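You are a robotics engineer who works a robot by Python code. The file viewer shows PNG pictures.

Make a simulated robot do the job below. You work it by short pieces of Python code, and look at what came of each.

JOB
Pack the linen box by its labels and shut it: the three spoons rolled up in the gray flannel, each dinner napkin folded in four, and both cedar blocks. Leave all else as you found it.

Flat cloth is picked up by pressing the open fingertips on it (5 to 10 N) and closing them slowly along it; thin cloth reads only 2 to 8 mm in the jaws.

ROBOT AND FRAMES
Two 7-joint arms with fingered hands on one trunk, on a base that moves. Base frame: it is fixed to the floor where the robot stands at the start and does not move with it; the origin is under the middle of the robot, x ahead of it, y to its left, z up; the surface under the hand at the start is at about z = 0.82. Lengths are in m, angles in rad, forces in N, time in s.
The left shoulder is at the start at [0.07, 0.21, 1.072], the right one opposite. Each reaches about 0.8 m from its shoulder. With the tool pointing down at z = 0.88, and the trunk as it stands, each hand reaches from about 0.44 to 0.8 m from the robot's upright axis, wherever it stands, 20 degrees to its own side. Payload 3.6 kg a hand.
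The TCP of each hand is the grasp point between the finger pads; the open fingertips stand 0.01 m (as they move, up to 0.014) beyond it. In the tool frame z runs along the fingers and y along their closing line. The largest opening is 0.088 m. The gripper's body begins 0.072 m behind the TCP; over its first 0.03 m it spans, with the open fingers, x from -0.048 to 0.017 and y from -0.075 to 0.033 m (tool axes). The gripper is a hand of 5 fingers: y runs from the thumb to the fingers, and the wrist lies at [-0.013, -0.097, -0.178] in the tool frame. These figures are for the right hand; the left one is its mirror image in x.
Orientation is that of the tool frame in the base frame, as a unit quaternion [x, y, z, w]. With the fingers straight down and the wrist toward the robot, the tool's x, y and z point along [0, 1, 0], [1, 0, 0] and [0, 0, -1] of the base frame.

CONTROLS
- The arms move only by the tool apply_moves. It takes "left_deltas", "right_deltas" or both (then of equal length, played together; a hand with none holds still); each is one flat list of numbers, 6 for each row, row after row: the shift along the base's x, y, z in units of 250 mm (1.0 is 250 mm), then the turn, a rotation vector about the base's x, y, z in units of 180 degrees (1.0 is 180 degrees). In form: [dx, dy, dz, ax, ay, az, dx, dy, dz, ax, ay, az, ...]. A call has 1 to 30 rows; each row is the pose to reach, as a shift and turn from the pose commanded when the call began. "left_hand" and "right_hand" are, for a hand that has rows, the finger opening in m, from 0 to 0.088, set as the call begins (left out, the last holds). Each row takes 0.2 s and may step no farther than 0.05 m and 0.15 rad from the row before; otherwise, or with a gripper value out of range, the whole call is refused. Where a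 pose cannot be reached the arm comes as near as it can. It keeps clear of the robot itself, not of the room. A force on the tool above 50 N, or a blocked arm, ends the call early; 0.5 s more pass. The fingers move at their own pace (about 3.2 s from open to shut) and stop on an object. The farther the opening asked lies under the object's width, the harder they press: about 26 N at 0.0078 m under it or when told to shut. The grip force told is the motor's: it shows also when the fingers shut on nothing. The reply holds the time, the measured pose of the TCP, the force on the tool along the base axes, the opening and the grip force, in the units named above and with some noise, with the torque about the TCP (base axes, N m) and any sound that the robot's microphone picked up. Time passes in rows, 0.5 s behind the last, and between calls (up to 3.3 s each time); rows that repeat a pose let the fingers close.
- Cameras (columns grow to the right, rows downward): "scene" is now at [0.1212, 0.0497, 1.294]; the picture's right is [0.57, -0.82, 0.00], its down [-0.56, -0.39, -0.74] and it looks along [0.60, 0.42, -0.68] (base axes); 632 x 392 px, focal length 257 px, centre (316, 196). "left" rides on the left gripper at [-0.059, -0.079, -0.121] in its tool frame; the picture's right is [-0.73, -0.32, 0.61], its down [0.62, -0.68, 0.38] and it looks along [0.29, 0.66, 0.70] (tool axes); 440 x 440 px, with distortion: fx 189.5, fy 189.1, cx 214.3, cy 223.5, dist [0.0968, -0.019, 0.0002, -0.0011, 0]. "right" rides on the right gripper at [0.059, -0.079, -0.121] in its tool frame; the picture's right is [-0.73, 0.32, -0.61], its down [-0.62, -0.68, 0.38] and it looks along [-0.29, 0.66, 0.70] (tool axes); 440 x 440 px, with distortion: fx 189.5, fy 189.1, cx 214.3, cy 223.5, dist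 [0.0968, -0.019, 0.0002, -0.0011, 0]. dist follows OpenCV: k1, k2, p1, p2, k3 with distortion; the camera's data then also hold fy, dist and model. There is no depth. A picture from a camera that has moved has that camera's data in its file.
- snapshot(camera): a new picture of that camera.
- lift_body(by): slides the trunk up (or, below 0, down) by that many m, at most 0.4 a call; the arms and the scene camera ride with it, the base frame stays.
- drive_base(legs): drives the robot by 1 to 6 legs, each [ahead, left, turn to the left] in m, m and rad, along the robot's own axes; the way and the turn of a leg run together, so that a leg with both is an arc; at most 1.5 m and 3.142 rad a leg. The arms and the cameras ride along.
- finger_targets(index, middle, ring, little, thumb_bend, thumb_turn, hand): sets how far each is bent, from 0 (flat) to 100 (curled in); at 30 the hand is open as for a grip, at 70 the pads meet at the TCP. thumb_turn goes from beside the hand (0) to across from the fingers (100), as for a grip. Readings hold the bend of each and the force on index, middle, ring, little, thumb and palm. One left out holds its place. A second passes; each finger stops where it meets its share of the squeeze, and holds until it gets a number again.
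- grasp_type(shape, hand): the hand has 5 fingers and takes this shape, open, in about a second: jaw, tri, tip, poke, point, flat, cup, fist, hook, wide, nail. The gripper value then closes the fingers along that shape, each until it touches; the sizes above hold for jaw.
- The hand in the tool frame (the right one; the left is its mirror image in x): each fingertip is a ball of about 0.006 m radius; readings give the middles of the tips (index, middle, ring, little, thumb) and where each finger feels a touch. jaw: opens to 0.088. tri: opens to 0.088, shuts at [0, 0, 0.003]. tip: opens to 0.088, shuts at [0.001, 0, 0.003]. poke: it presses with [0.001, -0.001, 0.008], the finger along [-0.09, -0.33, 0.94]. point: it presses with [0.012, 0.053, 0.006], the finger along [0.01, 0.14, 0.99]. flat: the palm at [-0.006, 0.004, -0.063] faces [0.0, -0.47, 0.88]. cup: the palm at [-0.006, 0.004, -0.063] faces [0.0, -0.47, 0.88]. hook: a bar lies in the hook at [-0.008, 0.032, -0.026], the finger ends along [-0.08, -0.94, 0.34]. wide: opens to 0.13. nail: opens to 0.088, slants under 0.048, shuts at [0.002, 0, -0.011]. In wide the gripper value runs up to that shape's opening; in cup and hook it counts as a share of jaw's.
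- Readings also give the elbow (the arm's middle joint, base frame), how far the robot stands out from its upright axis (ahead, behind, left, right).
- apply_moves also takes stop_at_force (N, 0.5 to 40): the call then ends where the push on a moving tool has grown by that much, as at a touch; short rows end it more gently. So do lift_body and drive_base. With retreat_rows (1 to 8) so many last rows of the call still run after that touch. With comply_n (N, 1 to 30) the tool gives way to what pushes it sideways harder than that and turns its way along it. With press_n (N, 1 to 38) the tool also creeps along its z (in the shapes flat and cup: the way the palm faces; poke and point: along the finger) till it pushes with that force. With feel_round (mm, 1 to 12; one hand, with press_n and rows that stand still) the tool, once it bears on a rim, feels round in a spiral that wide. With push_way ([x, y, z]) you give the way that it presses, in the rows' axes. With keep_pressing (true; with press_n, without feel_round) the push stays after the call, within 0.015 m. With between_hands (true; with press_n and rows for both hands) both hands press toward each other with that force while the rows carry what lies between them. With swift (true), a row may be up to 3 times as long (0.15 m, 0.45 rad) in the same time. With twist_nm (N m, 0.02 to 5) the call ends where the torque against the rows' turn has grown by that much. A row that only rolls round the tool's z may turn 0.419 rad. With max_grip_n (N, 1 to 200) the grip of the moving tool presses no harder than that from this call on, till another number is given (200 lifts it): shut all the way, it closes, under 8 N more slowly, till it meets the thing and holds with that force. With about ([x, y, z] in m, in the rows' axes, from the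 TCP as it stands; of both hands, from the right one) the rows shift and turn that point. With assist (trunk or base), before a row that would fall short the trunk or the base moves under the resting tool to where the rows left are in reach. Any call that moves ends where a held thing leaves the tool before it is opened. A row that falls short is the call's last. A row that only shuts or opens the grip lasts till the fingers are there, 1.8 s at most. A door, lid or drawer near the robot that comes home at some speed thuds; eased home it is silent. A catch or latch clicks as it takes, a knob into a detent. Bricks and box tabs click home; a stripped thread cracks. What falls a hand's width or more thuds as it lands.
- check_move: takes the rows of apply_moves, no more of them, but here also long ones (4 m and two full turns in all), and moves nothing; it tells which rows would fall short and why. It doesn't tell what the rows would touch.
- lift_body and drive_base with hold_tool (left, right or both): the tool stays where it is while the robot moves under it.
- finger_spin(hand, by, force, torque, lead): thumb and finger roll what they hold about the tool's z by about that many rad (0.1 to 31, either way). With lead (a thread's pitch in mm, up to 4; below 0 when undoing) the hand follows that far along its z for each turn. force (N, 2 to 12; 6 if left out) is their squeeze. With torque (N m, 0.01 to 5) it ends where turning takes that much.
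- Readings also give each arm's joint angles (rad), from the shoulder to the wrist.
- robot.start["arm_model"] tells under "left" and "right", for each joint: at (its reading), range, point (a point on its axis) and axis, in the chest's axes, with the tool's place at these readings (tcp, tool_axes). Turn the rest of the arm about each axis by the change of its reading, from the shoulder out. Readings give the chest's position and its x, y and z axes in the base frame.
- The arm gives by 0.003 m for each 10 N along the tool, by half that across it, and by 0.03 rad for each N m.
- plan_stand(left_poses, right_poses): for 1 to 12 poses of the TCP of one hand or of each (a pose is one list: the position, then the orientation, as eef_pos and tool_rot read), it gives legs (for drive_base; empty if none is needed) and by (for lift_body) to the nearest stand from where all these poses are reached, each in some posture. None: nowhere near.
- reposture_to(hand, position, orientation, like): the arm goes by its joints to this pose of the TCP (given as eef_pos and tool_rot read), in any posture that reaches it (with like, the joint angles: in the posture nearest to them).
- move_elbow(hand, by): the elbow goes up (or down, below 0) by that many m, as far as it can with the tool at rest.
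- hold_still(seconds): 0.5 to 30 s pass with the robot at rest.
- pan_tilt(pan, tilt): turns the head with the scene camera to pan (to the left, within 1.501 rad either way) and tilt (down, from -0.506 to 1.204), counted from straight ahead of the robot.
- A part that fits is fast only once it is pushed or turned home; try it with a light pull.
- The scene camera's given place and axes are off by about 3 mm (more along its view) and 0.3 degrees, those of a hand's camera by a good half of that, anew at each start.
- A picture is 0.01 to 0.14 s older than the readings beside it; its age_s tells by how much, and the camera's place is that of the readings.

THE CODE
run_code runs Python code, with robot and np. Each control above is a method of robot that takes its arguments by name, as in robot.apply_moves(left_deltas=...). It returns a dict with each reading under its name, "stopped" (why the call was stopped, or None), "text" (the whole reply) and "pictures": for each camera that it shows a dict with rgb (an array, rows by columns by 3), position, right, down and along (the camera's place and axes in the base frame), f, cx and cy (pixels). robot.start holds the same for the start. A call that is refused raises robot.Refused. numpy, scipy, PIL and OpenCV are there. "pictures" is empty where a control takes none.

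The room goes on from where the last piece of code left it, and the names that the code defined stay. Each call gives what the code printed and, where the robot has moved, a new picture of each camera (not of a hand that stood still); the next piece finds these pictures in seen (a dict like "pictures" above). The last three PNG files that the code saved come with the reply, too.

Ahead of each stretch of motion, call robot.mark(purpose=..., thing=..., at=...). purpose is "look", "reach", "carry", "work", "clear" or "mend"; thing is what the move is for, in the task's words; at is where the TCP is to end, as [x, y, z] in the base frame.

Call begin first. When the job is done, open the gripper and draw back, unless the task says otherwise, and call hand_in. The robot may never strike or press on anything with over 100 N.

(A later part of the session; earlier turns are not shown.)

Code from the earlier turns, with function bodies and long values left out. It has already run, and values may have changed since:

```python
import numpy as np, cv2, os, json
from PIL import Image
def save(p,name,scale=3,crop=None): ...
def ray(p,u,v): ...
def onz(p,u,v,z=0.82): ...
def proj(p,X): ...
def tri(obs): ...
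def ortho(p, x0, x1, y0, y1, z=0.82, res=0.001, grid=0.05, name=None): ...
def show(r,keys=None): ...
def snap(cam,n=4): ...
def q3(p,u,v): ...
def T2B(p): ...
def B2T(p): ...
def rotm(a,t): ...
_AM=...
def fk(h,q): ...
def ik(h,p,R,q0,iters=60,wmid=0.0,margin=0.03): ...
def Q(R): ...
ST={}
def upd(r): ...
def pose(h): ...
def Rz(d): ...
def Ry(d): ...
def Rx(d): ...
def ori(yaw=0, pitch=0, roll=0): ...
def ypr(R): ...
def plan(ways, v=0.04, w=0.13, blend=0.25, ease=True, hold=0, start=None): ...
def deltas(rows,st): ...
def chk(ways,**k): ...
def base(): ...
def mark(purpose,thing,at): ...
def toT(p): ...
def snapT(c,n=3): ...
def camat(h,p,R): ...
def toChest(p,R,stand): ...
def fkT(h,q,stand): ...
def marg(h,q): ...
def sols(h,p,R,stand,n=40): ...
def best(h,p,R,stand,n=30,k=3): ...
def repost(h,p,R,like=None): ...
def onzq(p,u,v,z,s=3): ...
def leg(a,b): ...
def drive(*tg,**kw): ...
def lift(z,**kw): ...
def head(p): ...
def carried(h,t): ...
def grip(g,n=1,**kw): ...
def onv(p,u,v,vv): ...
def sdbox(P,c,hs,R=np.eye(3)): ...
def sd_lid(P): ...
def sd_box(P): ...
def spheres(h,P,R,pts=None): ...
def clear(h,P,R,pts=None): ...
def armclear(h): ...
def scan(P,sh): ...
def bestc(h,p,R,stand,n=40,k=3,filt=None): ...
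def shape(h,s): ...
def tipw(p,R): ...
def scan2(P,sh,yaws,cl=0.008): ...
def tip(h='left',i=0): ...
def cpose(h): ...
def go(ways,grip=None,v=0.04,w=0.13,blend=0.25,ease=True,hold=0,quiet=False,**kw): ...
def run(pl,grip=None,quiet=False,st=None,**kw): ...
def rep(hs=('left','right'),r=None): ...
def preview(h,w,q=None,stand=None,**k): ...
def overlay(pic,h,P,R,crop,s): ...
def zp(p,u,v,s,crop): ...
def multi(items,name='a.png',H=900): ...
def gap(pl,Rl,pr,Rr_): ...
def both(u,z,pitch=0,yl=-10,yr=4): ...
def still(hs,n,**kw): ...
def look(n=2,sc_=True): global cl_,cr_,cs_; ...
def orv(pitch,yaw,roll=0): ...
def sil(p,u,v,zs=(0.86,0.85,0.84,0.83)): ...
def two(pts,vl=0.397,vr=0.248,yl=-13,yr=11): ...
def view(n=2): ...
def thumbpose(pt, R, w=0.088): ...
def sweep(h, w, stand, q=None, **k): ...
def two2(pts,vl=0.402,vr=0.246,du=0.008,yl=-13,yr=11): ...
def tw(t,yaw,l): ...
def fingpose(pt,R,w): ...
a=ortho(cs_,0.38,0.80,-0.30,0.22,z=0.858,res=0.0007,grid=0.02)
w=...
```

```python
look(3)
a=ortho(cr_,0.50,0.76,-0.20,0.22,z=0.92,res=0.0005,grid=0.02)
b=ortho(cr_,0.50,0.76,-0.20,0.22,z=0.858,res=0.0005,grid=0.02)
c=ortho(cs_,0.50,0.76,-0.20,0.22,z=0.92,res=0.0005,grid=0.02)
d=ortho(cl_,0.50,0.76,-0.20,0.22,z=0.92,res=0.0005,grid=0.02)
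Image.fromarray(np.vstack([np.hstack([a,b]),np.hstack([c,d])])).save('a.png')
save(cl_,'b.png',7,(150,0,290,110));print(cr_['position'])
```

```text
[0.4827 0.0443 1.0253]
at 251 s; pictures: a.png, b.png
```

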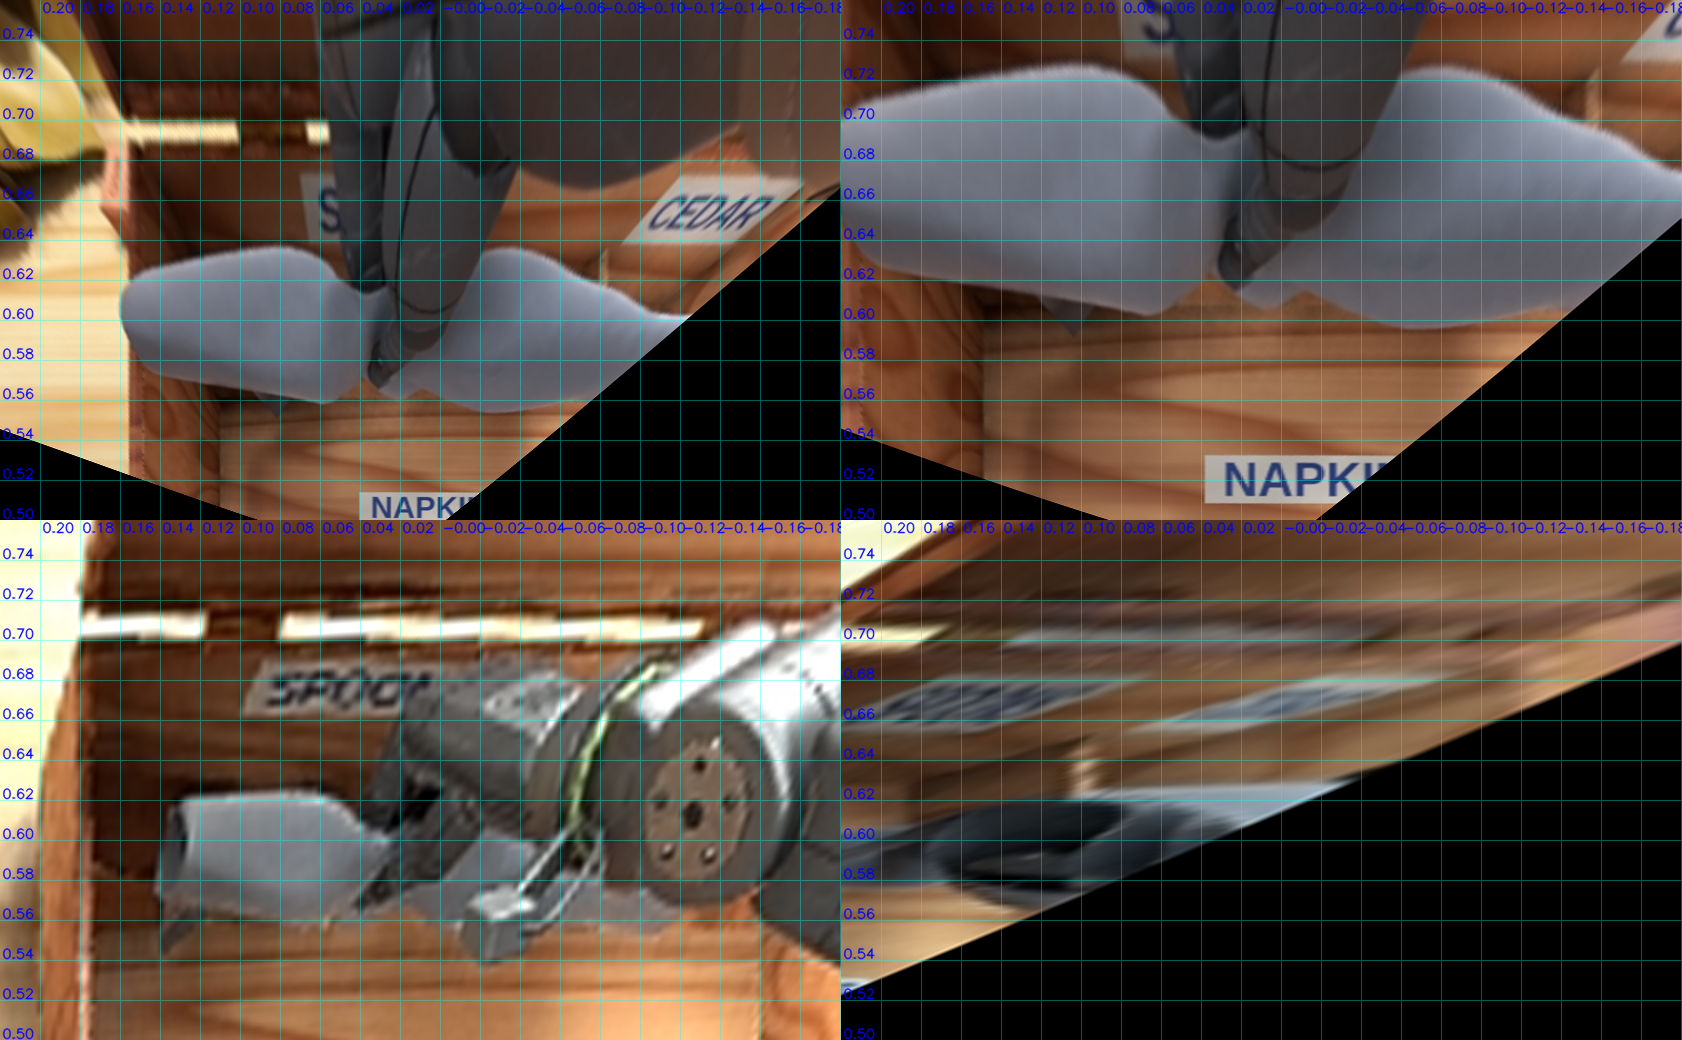

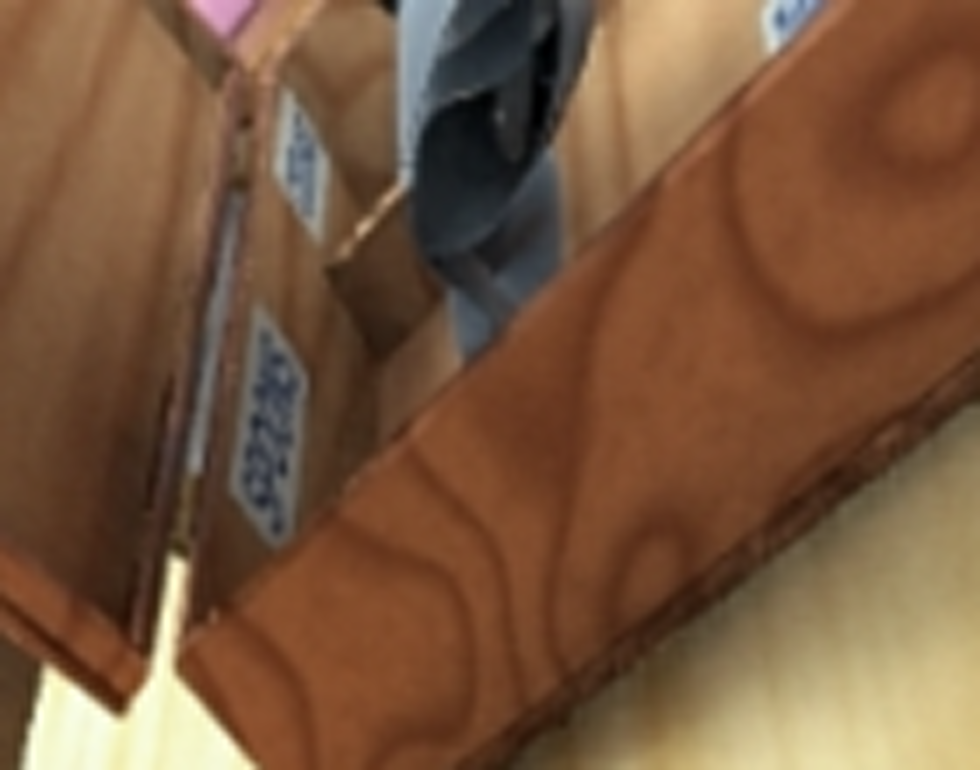

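```python
w=[((0.62,0.026,0.897),orv(-9,28)),((0.655,0.026,0.889),orv(-14,28)),((0.671,0.026,0.871),orv(-19,28)),((0.679,0.026,0.848),orv(-23,28))]
t=chk({'right':w},v=0.01)
if 'every row' in t:
    r=go({'right':w},v=[0.012,0.01,0.007,0.005],w=0.06,stop_at_force=6)
    look(3)
    multi([(cr_,(0,60,440,440),2.4),(cs_,(360,130,520,250),6)],'a.png');save(cl_,'b.png',7,(150,0,290,110))
```

```text
every row is in reach
right fingertips at the last pose, as now bent (base frame): [[0.676, 0.11, 0.846], [0.677, 0.096, 0.847], [0.683, 0.084, 0.852], [0.686, 0.073, 0.865], [0.664, 0.105, 0.842]]
t 256.9 stopped None 
right [0.6789 0.0272 0.8484] ypr [ 26.1 -20.8 -10.6] F [ 0.5 -0.4 -0.7] w 0.0 gf 14.9 ff [1.6, 0.5, 0.0, 0.0, 1.2, 0.0] q [0.8, 0.61, -1.05, 0.79, 2.0, -0.25, -1.23] el [ 0.27 -0.03  1.1 ]
at 258 s; pictures: scene, right, b.png
```

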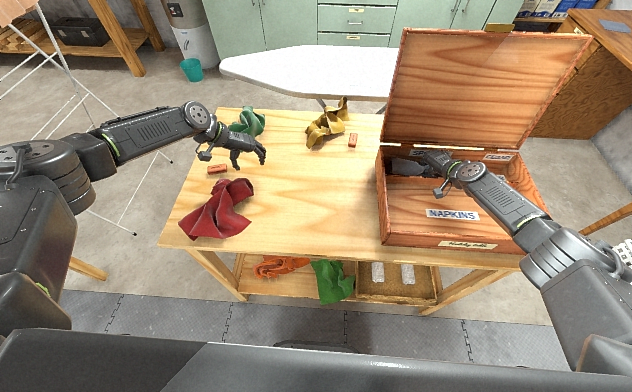

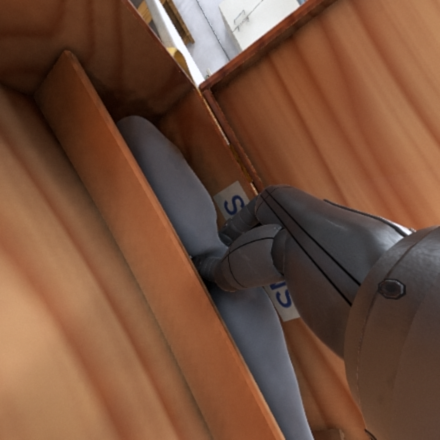

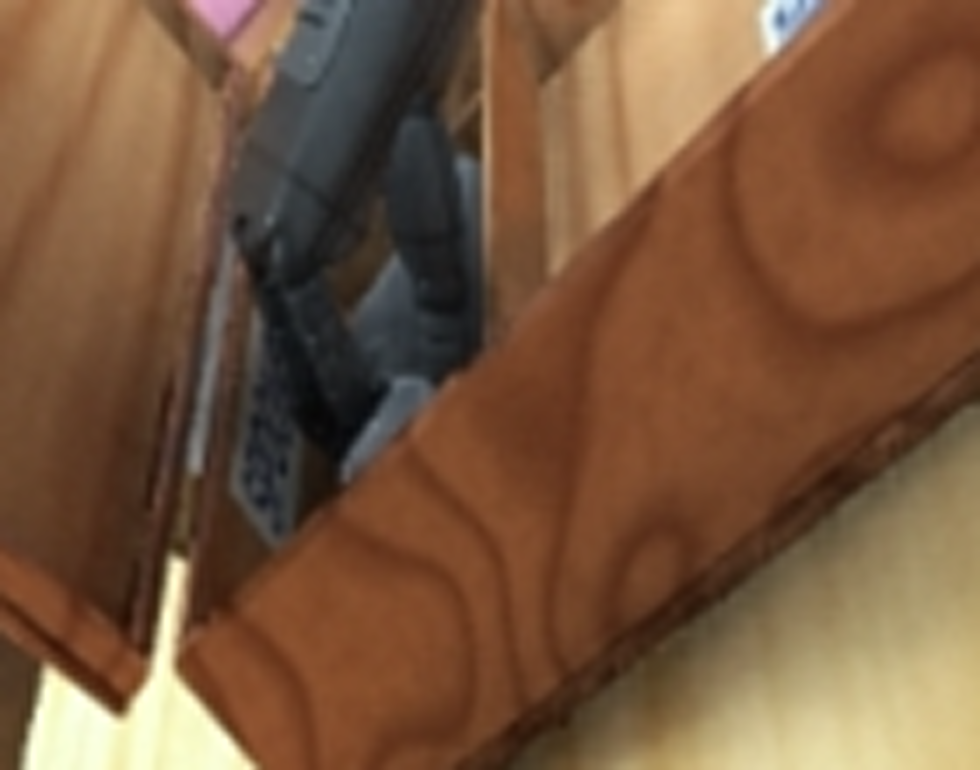

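```python
r=go({'right':[((0.679,0.026,0.840),orv(-22,28))]},v=0.004,stop_at_force=4)
p,R=cpose('right')
mark('clear','roll of gray flannel with the spoons',(0.64,0.03,0.93))
w=[((0.6745,0.026,p[2]+0.003),orv(-17,13))]
r=go({'right':w},grip={'right':0.04},v=0.002,w=0.035,ease=False)
look(2);multi([(cr_,(60,80,380,440),2.6),(cl_,(150,0,290,110),7)],'a.png');print(ST['right_fingertips'])
```

```text
t 262.7 stopped stopped in row 4 (right hand): the force on the tool changed by as much as was asked; the commanded pose now lies on the row's line, as far along as the tool got 
right [0.6785 0.0264 0.8425] ypr [ 26.3 -19.5 -10.1] F [ 0.8 -0.1  0.5] w 0.0 gf 14.8 ff [1.5, 0.7, 0.0, 0.0, 1.0, 0.0] q [0.8, 0.59, -1.04, 0.75, 2.0, -0.27, -1.24] el [ 0.27 -0.03  1.1 ]
t 265.1 stopped None 
right [0.6752 0.025  0.8463] ypr [ 12.1 -16.7  -3.8] F [ 1.2 -0.2  2.4] w 0.0254 gf 1.9 ff [0.0, 1.3, 0.1, 0.0, 2.6, 0.0] q [1.26, 0.6, -2.2, 0.89, 2.3, 0.16, -0.41] el [ 0.32 -0.03  1.18]
[[0.0057, 0.0165, 0.0031], [-0.0092, 0.0151, 0.002], [-0.0232, 0.0132, 0.0], [-0.0354, 0.0136, -0.0109], [-0.0015, -0.0165, 0.0016]]
at 266 s; pictures: scene, right, a.png
```

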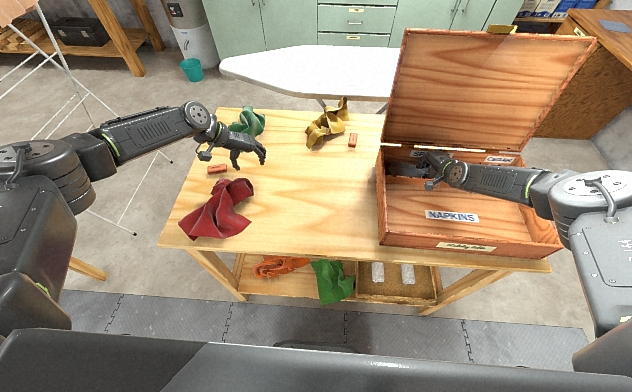

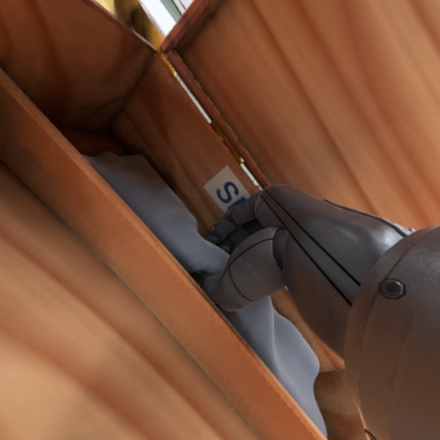

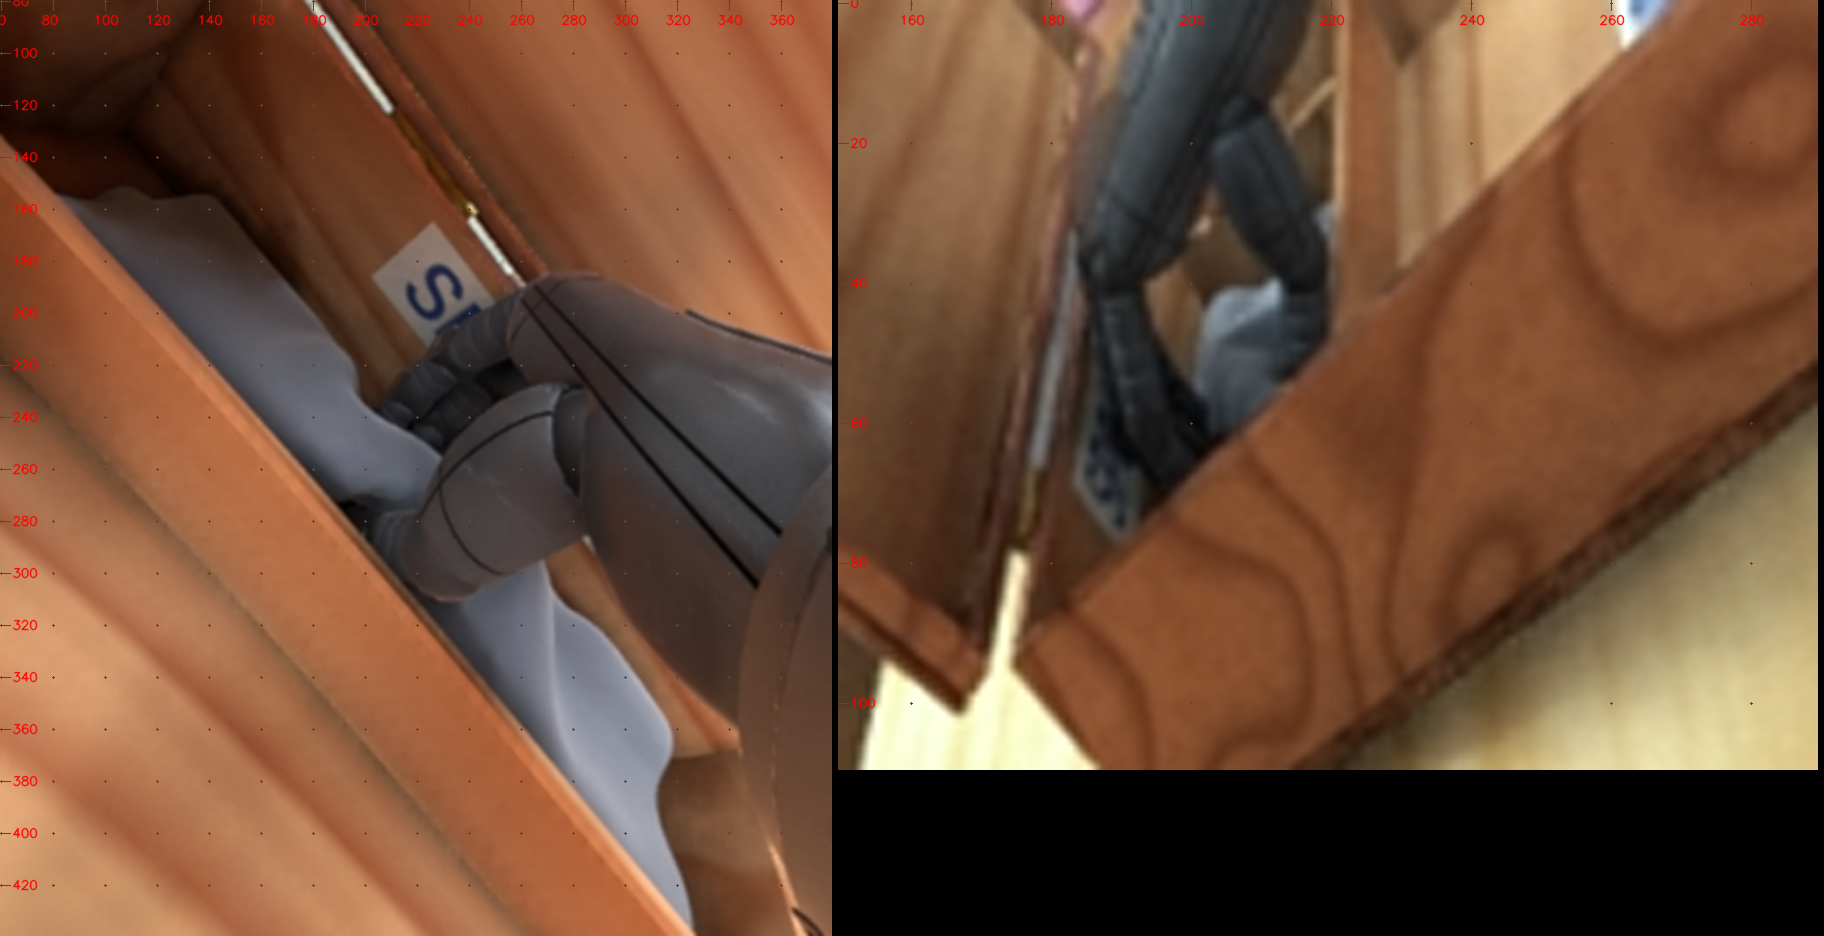

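```python
p,R=cpose('right')
w=[(p+[-0.002,0,0.015],R),(p+[-0.010,0,0.04],R),(p+[-0.025,0,0.075],orv(-12,10))]
r=go({'right':w},v=[0.004,0.007,0.015])
look(3);multi([(cr_,(20,60,400,440),2.4),(cs_,(360,10,620,260),3.6)],'a.png');print(ST['right_fingertips'])
```

```text
t 272.0 stopped None ['right hand out of reach, approached as far as the arm can: row 12 (row 12: joint 3, 5 at its end (1 is at the shoulder); short by 0.008 m and 0.017 rad)']
right [0.6527 0.0248 0.913 ] ypr [ 10.7 -12.9  -2.2] F [ 0.5 -0.2 -0.1] w 0.041 gf 0.0 ff [0.0, 0.0, 0.1, 0.0, 0.0, 0.0] q [1.65, 0.65, -2.58, 1.26, 2.84, 0.22, -0.69] el [ 0.32 -0.05  1.27]
[[0.0051, 0.0265, 0.0024], [-0.0093, 0.0252, 0.0037], [-0.0229, 0.0272, -0.0007], [-0.036, 0.0279, -0.0106], [0.0004, -0.0269, 0.0019]]
at 272 s; pictures: scene, right, a.png
```

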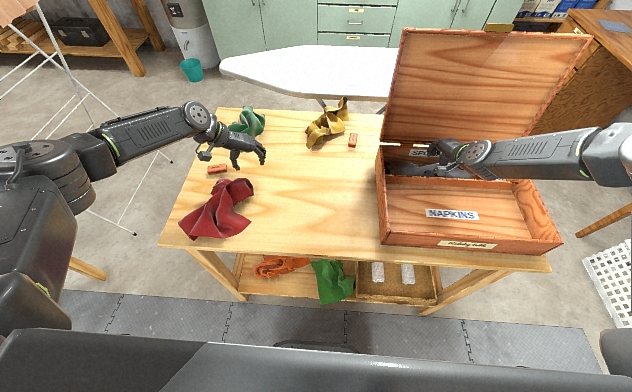

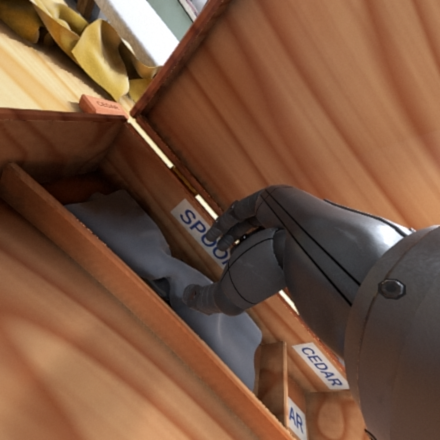

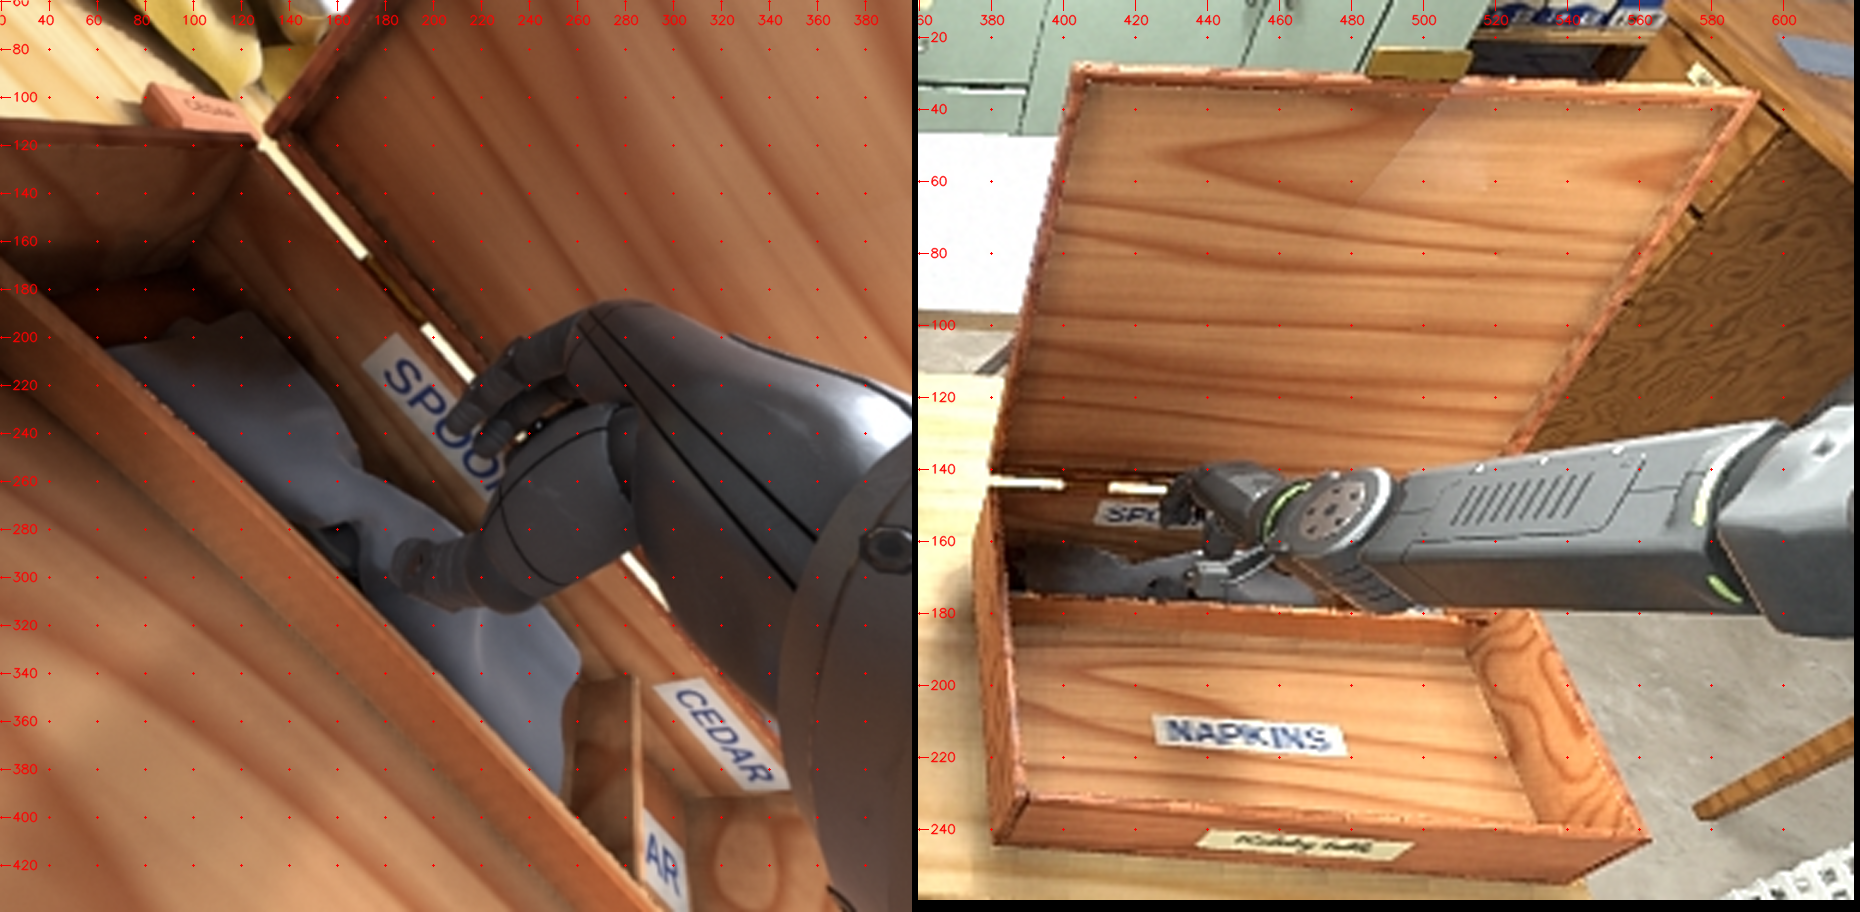

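```python
look(5)
multi([(cs_,(165,90,365,255),6)],'a.png');multi([(cl_,(60,220,440,440),4)],'b.png')
Image.fromarray(ortho(cs_,0.36,1.0,0.15,0.82,z=0.825,res=0.0007,grid=0.05)).save('c.png')
```

```text
at 272 s; pictures: a.png, b.png, c.png
```

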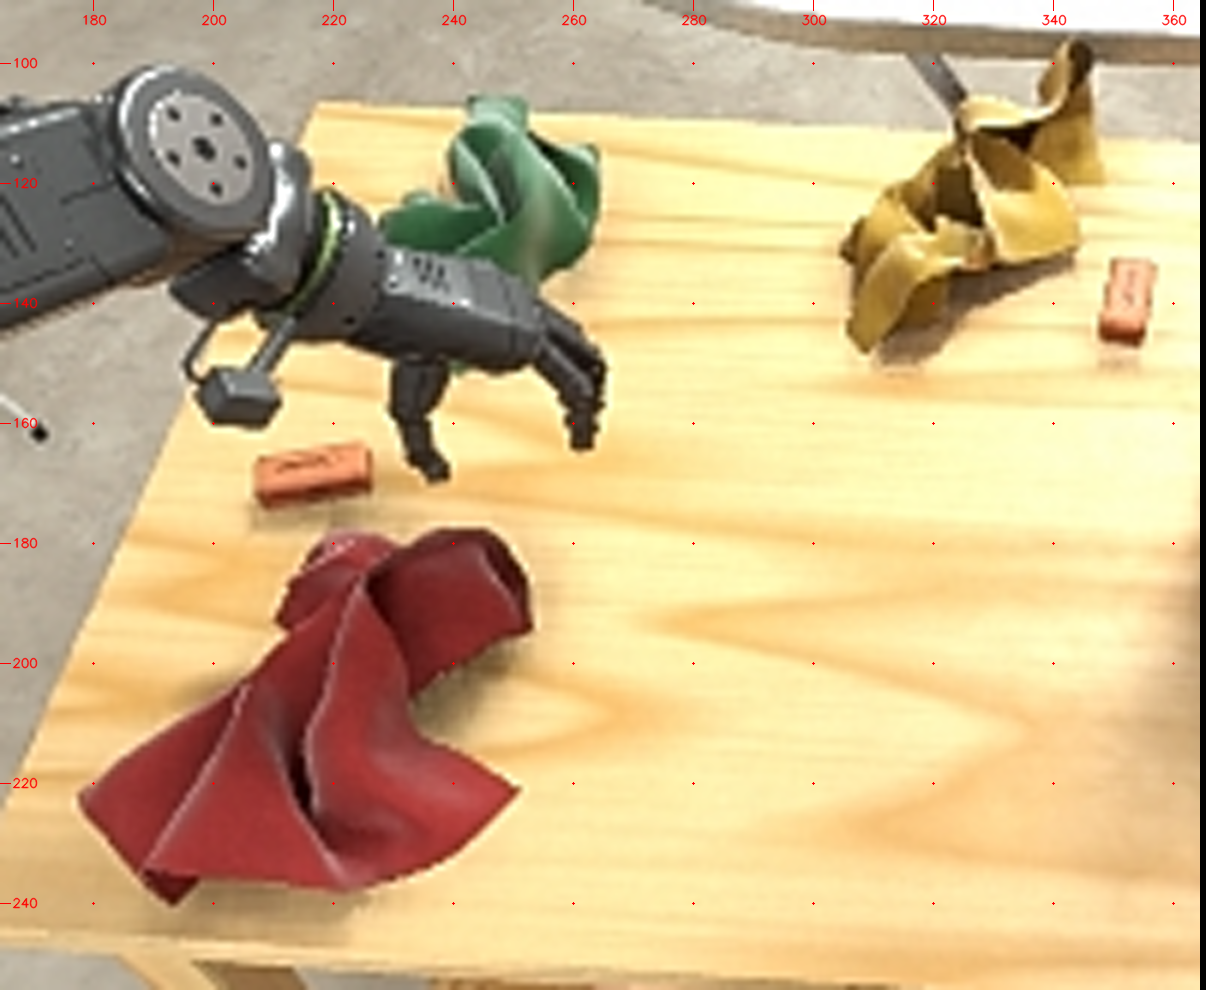

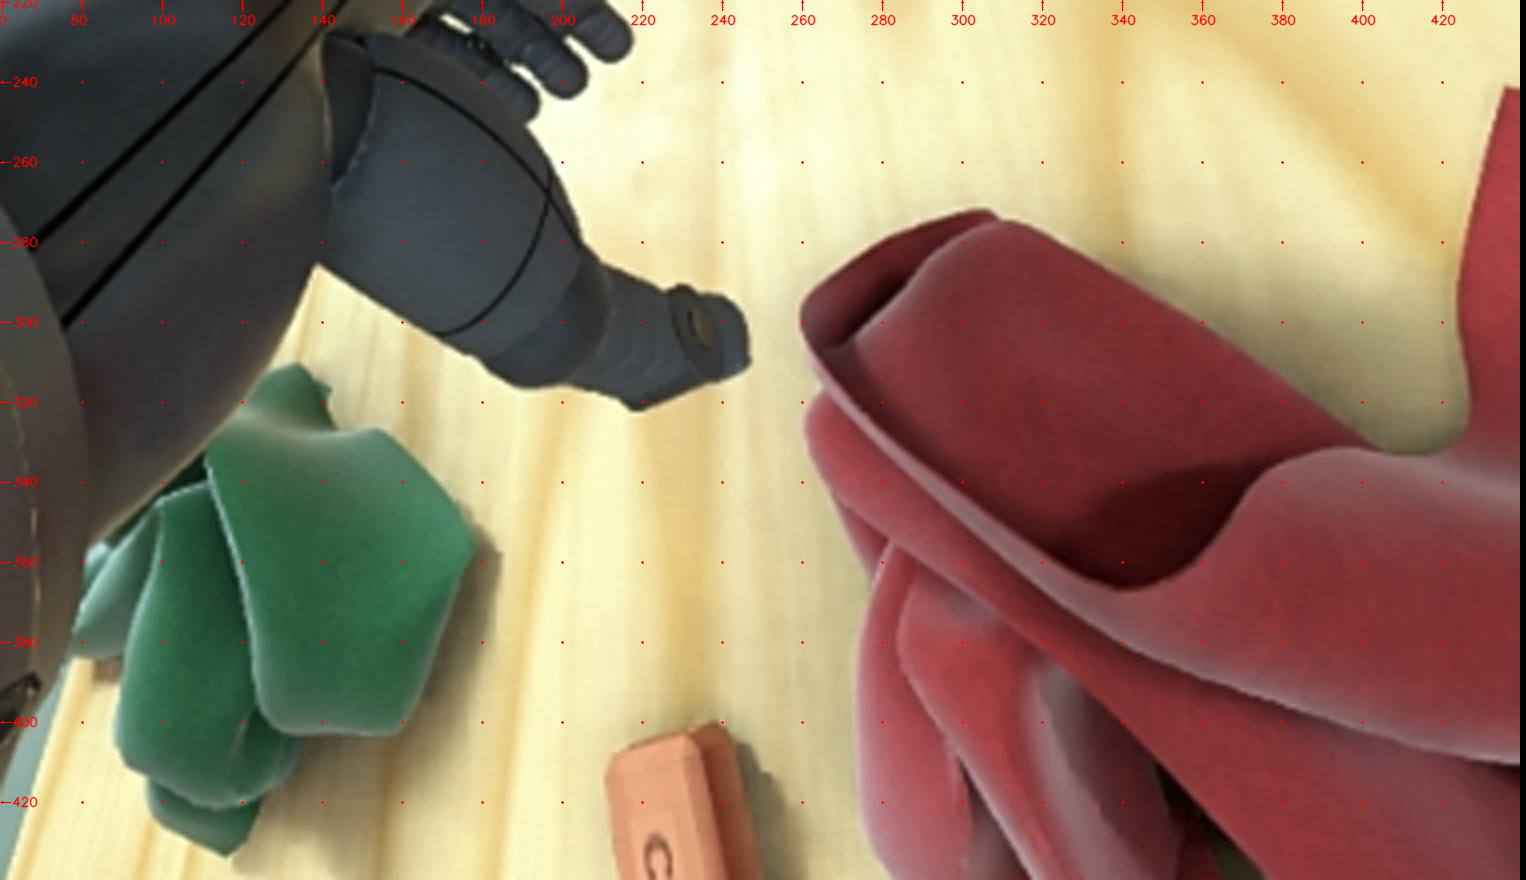

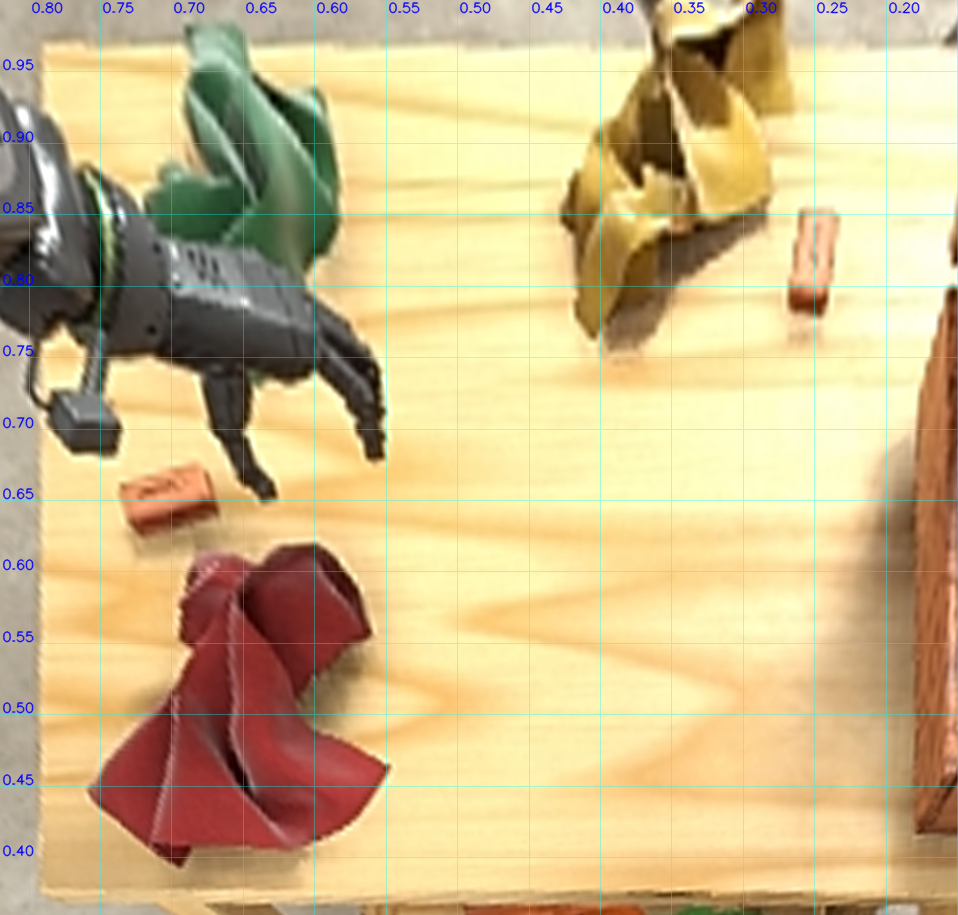

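```python
for st_ in ((0.0,0.50,0,1.285),(0.0,0.50,0,1.2)):
    print(st_)
    print('A');qa=bestc('right',(0.46,0.575,0.831),ori(95,0),st_)
    print('hang R');bestc('right',(0.50,0.36,1.15),ori(45,0),st_)
    print('hang L');bestc('left',(0.50,0.63,1.15),ori(-45,0),st_)
    print('lay R');bestc('right',(0.62,0.36,0.98),ori(45,0),st_)
    print('B');bestc('left',(0.42,0.66,0.831),ori(-40,0),st_)
print(robot.start['arm_model']['right'].keys() if hasattr(robot.start['arm_model']['right'],'keys') else '')
```

```text
(0.0, 0.5, 0, 1.285)
A
    [0.69, 0.12, -1.05, 1.18, 1.17, -1.08, -0.96] m 0.33 el [0.28 0.28 1.05] clr 0.172 29
    [1.42, 0.02, -2.38, 1.17, 2.79, -0.36, -1.42] m 0.07 el [0.37 0.3  1.21] clr 0.252 18
    [0.45, -0.13, -0.48, 1.18, 0.69, -1.38, -1.2] m 0.03 el [0.22 0.34 1.02] clr 0.217 16
hang R
    [1.58, 0.97, -1.43, 1.99, 1.48, -1.08, 0.27] m 0.33 el [0.27 0.05 1.29] clr 0.293 12
    [1.15, 0.85, -0.88, 1.99, 1.31, -1.38, 0.21] m 0.03 el [0.28 0.07 1.21] clr 0.277 29
    [2.43, 0.7, -2.54, 1.99, 2.0, -0.44, 0.11] m 0.03 el [0.25 0.1  1.45] clr 0.293 12
hang L
    [2.03, 0.91, -1.99, 1.99, 1.63, -0.8, 0.29] m 0.53 el [0.26 0.93 1.36] clr 0.497 13
    [1.16, 0.84, -0.9, 1.99, 1.3, -1.37, 0.23] m 0.04 el [0.28 0.92 1.21] clr 0.497 13
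    [2.43, 0.68, -2.53, 1.99, 2.0, -0.43, 0.14] m 0.03 el [0.25 0.89 1.45] clr 0.497 13
lay R
    [1.48, 0.64, -1.83, 1.32, 1.67, -0.61, -0.15] m 0.74 el [0.33 0.13 1.25] clr 0.179 12
    [1.17, 0.64, -1.31, 1.32, 1.36, -0.87, -0.17] m 0.54 el [0.31 0.13 1.18] clr 0.179 12
    [1.82, 0.44, -2.49, 1.32, -0.59, 0.28, 2.55] m 0.07 el [0.35 0.17 1.33] clr 0.179 12
B
    [0.76, 0.98, -1.51, 1.9, 0.52, -0.58, 0.62] m 0.61 el [0.2  0.95 1.14] clr 0.454 10
    [0.2, 0.81, -0.77, 1.9, 0.66, -0.81, 0.09] m 0.60 el [0.13 0.92 1.06] clr 0.454 10
    [1.29, 0.88, -2.2, 1.9, 0.18, -0.46, 1.28] m 0.37 el [0.27 0.93 1.21] clr 0.454 10
(0.0, 0.5, 0, 1.2)
A
    [1.38, 0.25, -1.92, 1.42, 1.9, -0.61, -0.73] m 0.64 el [0.36 0.24 1.13] clr 0.184 29
    [0.88, 0.24, -1.18, 1.42, 1.29, -1.12, -0.72] m 0.29 el [0.31 0.24 1.01] clr 0.108 29
hang R
    [2.3, 0.87, -2.06, 1.9, 1.93, -0.88, 0.15] m 0.50 el [0.24 0.07 1.33] clr 0.293 12
    [1.87, 0.93, -1.52, 1.9, 1.7, -1.16, 0.23] m 0.26 el [0.26 0.06 1.26] clr 0.293 12
hang L
    [2.34, 0.84, -2.12, 1.9, 1.96, -0.84, 0.15] m 0.45 el [0.24 0.92 1.34] clr 0.497 13
    [1.56, 0.86, -1.12, 1.9, 1.55, -1.36, 0.26] m 0.05 el [0.29 0.92 1.21] clr 0.497 13
lay R
    [1.42, 0.69, -1.45, 1.41, 1.51, -0.93, -0.1] m 0.48 el [0.32 0.12 1.16] clr 0.179 12
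    [1.83, 0.62, -2.12, 1.41, 1.97, -0.59, -0.18] m 0.45 el [0.33 0.13 1.25] clr 0.179 12
    [1.09, 0.58, -0.89, 1.41, 1.19, -1.23, -0.17] m 0.18 el [0.32 0.14 1.09] clr 0.152 29
B
    [0.67, 1.06, -1.19, 2.12, 0.73, -0.82, 0.44] m 0.39 el [0.18 0.96 1.07] clr 0.454 10
dict_keys(['at', 'range', 'point', 'axis', 'slides', 'tcp', 'tool_axes'])
at 272 s; pictures: none, as the robot has not moved
```

```python
w=[((0.62,0.04,0.95),orv(-4,15)),((0.56,0.20,0.965),ori(45,3)),((0.49,0.37,0.93),ori(80,0))]
t=chk({'right':w},v=0.035);preview('right',w,v=0.035)
print(_AM['right']['rng'].round(2))
```

```text
right hand would fall short: row 1, 2, 3, 4, 5, 6, 7, 8, 9 (row 1: joint 3, 5 at its end (1 is at the shoulder); short by 0.011 m and 0.035 rad; another posture of the arm reaches the last pose; with assist the robot looks for a place from which the rows are in reach)
right fingertips at the last pose, as now bent (base frame): [[0.442, 0.45, 0.927], [0.456, 0.449, 0.927], [0.47, 0.449, 0.93], [0.483, 0.449, 0.94], [0.444, 0.397, 0.928]]
[('X', 0.005), ('X', 0.014), ('X', 0.015), ('X', 0.015), ('X', 0.015), ('X', 0.014), ('X', 0.012), (0.062, 12), (0.077, 12), (0.099, 12), (0.124, 12), (0.152, 12), (0.166, 12)] [ 1.59  0.27 -2.18  1.49  2.01 -0.36 -0.51]
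[[-1.15  2.97]
 [-0.4   2.57]
 [-2.57  2.57]
 [ 0.03  2.51]
 [-2.86  2.86]
 [-1.41  1.41]
 [-3.    3.  ]]
at 272 s; pictures: scene
```

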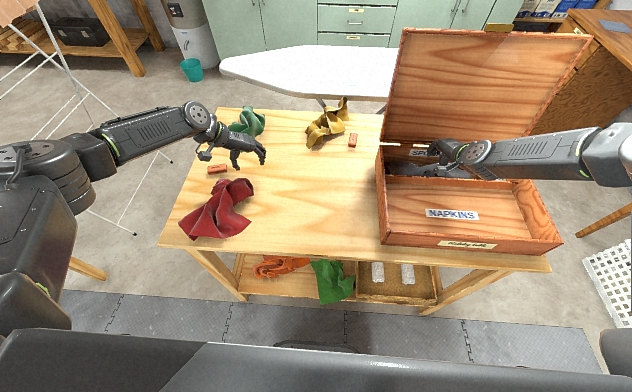

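```python
import io,contextlib
def q_(f,*a,**k):
    with contextlib.redirect_stdout(io.StringIO()): return f(*a,**k)
for R1 in (ori(10,-13,-15),ori(0,-10,-10),ori(10,0,-15),ori(-5,-5,0),ori(25,-10,-15),ori(15,-20,-10),ori(10,10,-10)):
    w=[((0.63,0.04,0.945),R1),((0.56,0.20,0.965),ori(45,3)),((0.49,0.37,0.93),ori(80,0))]
    t=q_(chk,{'right':w},v=0.035);print(ypr(R1),t.split('\n')[0][:150])
```

```text
[ 10. -13. -15.] right hand would fall short: row 1, 2, 3, 4, 5, 6, 7, 8, 9, 10 (row 1: joint 3, 5 at its end (1 is at the shoulder); short by 0.011 m and 0.052 rad; a
[ -0. -10. -10.] right hand would fall short: row 1, 2, 3, 4, 5, 6, 7, 8, 9, 10, 11 (row 1: joint 3, 5 at its end (1 is at the shoulder); short by 0.011 m and 0.07 rad
[ 10.   0. -15.] right hand would fall short: row 1, 2, 3, 4, 5, 6, 7, 8, 9, 10, 11 (row 1: joint 3, 5 at its end (1 is at the shoulder); short by 0.008 m and 0.07 rad
[-5. -5.  0.] right hand would fall short: row 1, 2, 3, 4, 5, 6, 7, 8, 9, 10, 11, 12 (row 1: joint 3, 5 at its end (1 is at the shoulder); short by 0.008 m and 0.05
[ 25. -10. -15.] right hand would fall short: row 2, 3, 4, 5, 6, 7, 8, 9, 10, 11 (row 2: joint 3, 5 at its end (1 is at the shoulder); short by 0.018 m and 0.122 rad; 
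[ 15. -20. -10.] right hand would fall short: row 3, 4, 5, 6, 7, 8, 9, 10 (row 3: joint 3, 5 at its end (1 is at the shoulder); short by 0.011 m and 0.035 rad; another
[ 10.  10. -10.] right hand would fall short: row 1, 2, 3, 4, 5, 6, 7, 8, 9, 10, 11, 12 (row 1: joint 3, 5 at its end (1 is at the shoulder); short by 0.006 m and 0.05
at 272 s; pictures: scene
```

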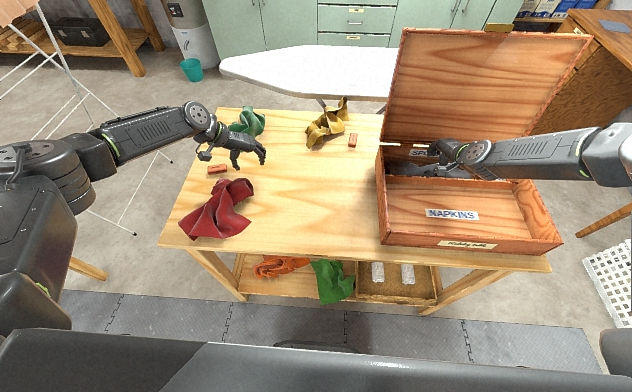

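```python
def jpath(h,q1,stand=None,n=13):
    stand=stand or base();q0=np.array(ST[h+'_joint angles'])
    for s in np.linspace(0,1,n):
        P,R_,pts=fkT(h,q0+(np.array(q1)-q0)*s,stand);print(P.round(3),np.round(clear(h,P,R_,pts),3))
tp,tR=(0.50,0.27,0.975),ori(70,0)
qs=bestc('right',tp,tR,base())
jpath('right',qs[0])
```

```text
[1.67, 0.61, -2.13, 1.71, 1.79, -0.44, -0.3] m 0.44 el [ 0.33 -0.04  1.29] clr 0.097 12
    [1.02, 0.67, -1.23, 1.71, 1.33, -0.99, -0.31] m 0.43 el [ 0.29 -0.05  1.15] clr 0.097 12
    [0.65, 0.44, -0.67, 1.71, 1.05, -1.37, -0.47] m 0.04 el [0.26 0.   1.07] clr 0.097 12
[0.648 0.021 0.911] [-0.002 12.   ]
[0.639 0.055 0.912] [-0.001 12.   ]
[0.628 0.087 0.914] [ 0.002 12.   ]
[0.616 0.117 0.918] [ 0.006 12.   ]
[0.602 0.144 0.922] [ 0.011 12.   ]
[0.588 0.168 0.928] [ 0.016 12.   ]
[0.574 0.19  0.933] [ 0.022 12.   ]
[0.559 0.209 0.94 ] [ 0.033 12.   ]
[0.545 0.226 0.946] [ 0.047 12.   ]
[0.532 0.24  0.953] [ 0.06 12.  ]
[0.52  0.252 0.96 ] [ 0.073 12.   ]
[0.509 0.262 0.967] [ 0.085 12.   ]
[0.5   0.27  0.975] [ 0.097 12.   ]
at 272 s; pictures: none, as the robot has not moved
```

```python
ok=None
for R1 in (ori(12,-20,-3),ori(12,-26,0),ori(15,-26,-8),ori(12,-32,0)):
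    w=[((0.645,0.03,0.95),R1)]
    t=q_(chk,{'right':w},v=0.02);print(ypr(R1),t.split('\n')[0][:150])
    if 'every row' in t: ok=w;break
if ok:
    mark('clear','linen box',ok[0][0])
    go({'right':ok},v=0.02,grip={'right':0.03})
    mark('reach','red dinner napkin',(0.46,0.575,0.86))
    repost('right',tp,tR,like=[1.35,0.65,-1.7,1.71,1.55,-0.7,-0.3])
    drive((0.0,0.50,0))
    head((0.55,0.55,0.82))
    look(3)
    multi([(cl_,(140,120,440,440),3),(cr_,(0,0,320,320),3)],'a.png')
```

```text
[ 12. -20.  -3.] every row is in reach
t 273.2 stopped None 
right [0.6457 0.0307 0.9502] ypr [ 12.  -20.5  -3. ] F [ 1.1 -0.3 -0.1] w 0.031 gf 0.1 ff [0.1, 0.1, 0.0, 0.0, 0.0, 0.1] q [1.71, 0.77, -2.53, 1.44, 2.73, 0.36, -0.72] el [ 0.3  -0.08  1.29]
t 275.1 stopped None 
right [0.5007 0.27   0.9751] ypr [69.9  0.2 -0. ] F [ 0.2  0.1 -0.6] w 0.0315 gf 0.0 ff [0.0, 0.1, 0.0, 0.0, 0.1, 0.0] q [1.32, 0.72, -1.65, 1.74, 1.49, -0.73, -0.25] el [ 0.31 -0.06  1.22]
t 277.1 stopped None 
left [0.6037 0.7239 0.9139] ypr [-65.5  -0.   -0.4] F [-0.6 -0.1 -0.5] w 0.0563 gf 0.0 ff [0.0, 0.1, 0.0, 0.0, 0.0, 0.0] q [1.24, 0.71, -1.64, 1.04, 2.12, -0.81, -1.13] el [0.31 0.88 1.2 ]
right [0.5034 0.4358 0.9751] ypr [69.8  0.2 -0. ] F [-0.2 -0.3 -0.2] w 0.0315 gf 0.1 ff [0.0, 0.1, 0.0, 0.0, 0.0, 0.0] q [1.32, 0.72, -1.65, 1.74, 1.49, -0.73, -0.25] el [0.31 0.11 1.22]
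base [-0.002  0.496 -0.197  1.285]
at 278 s; pictures: scene, right, left, a.png
```

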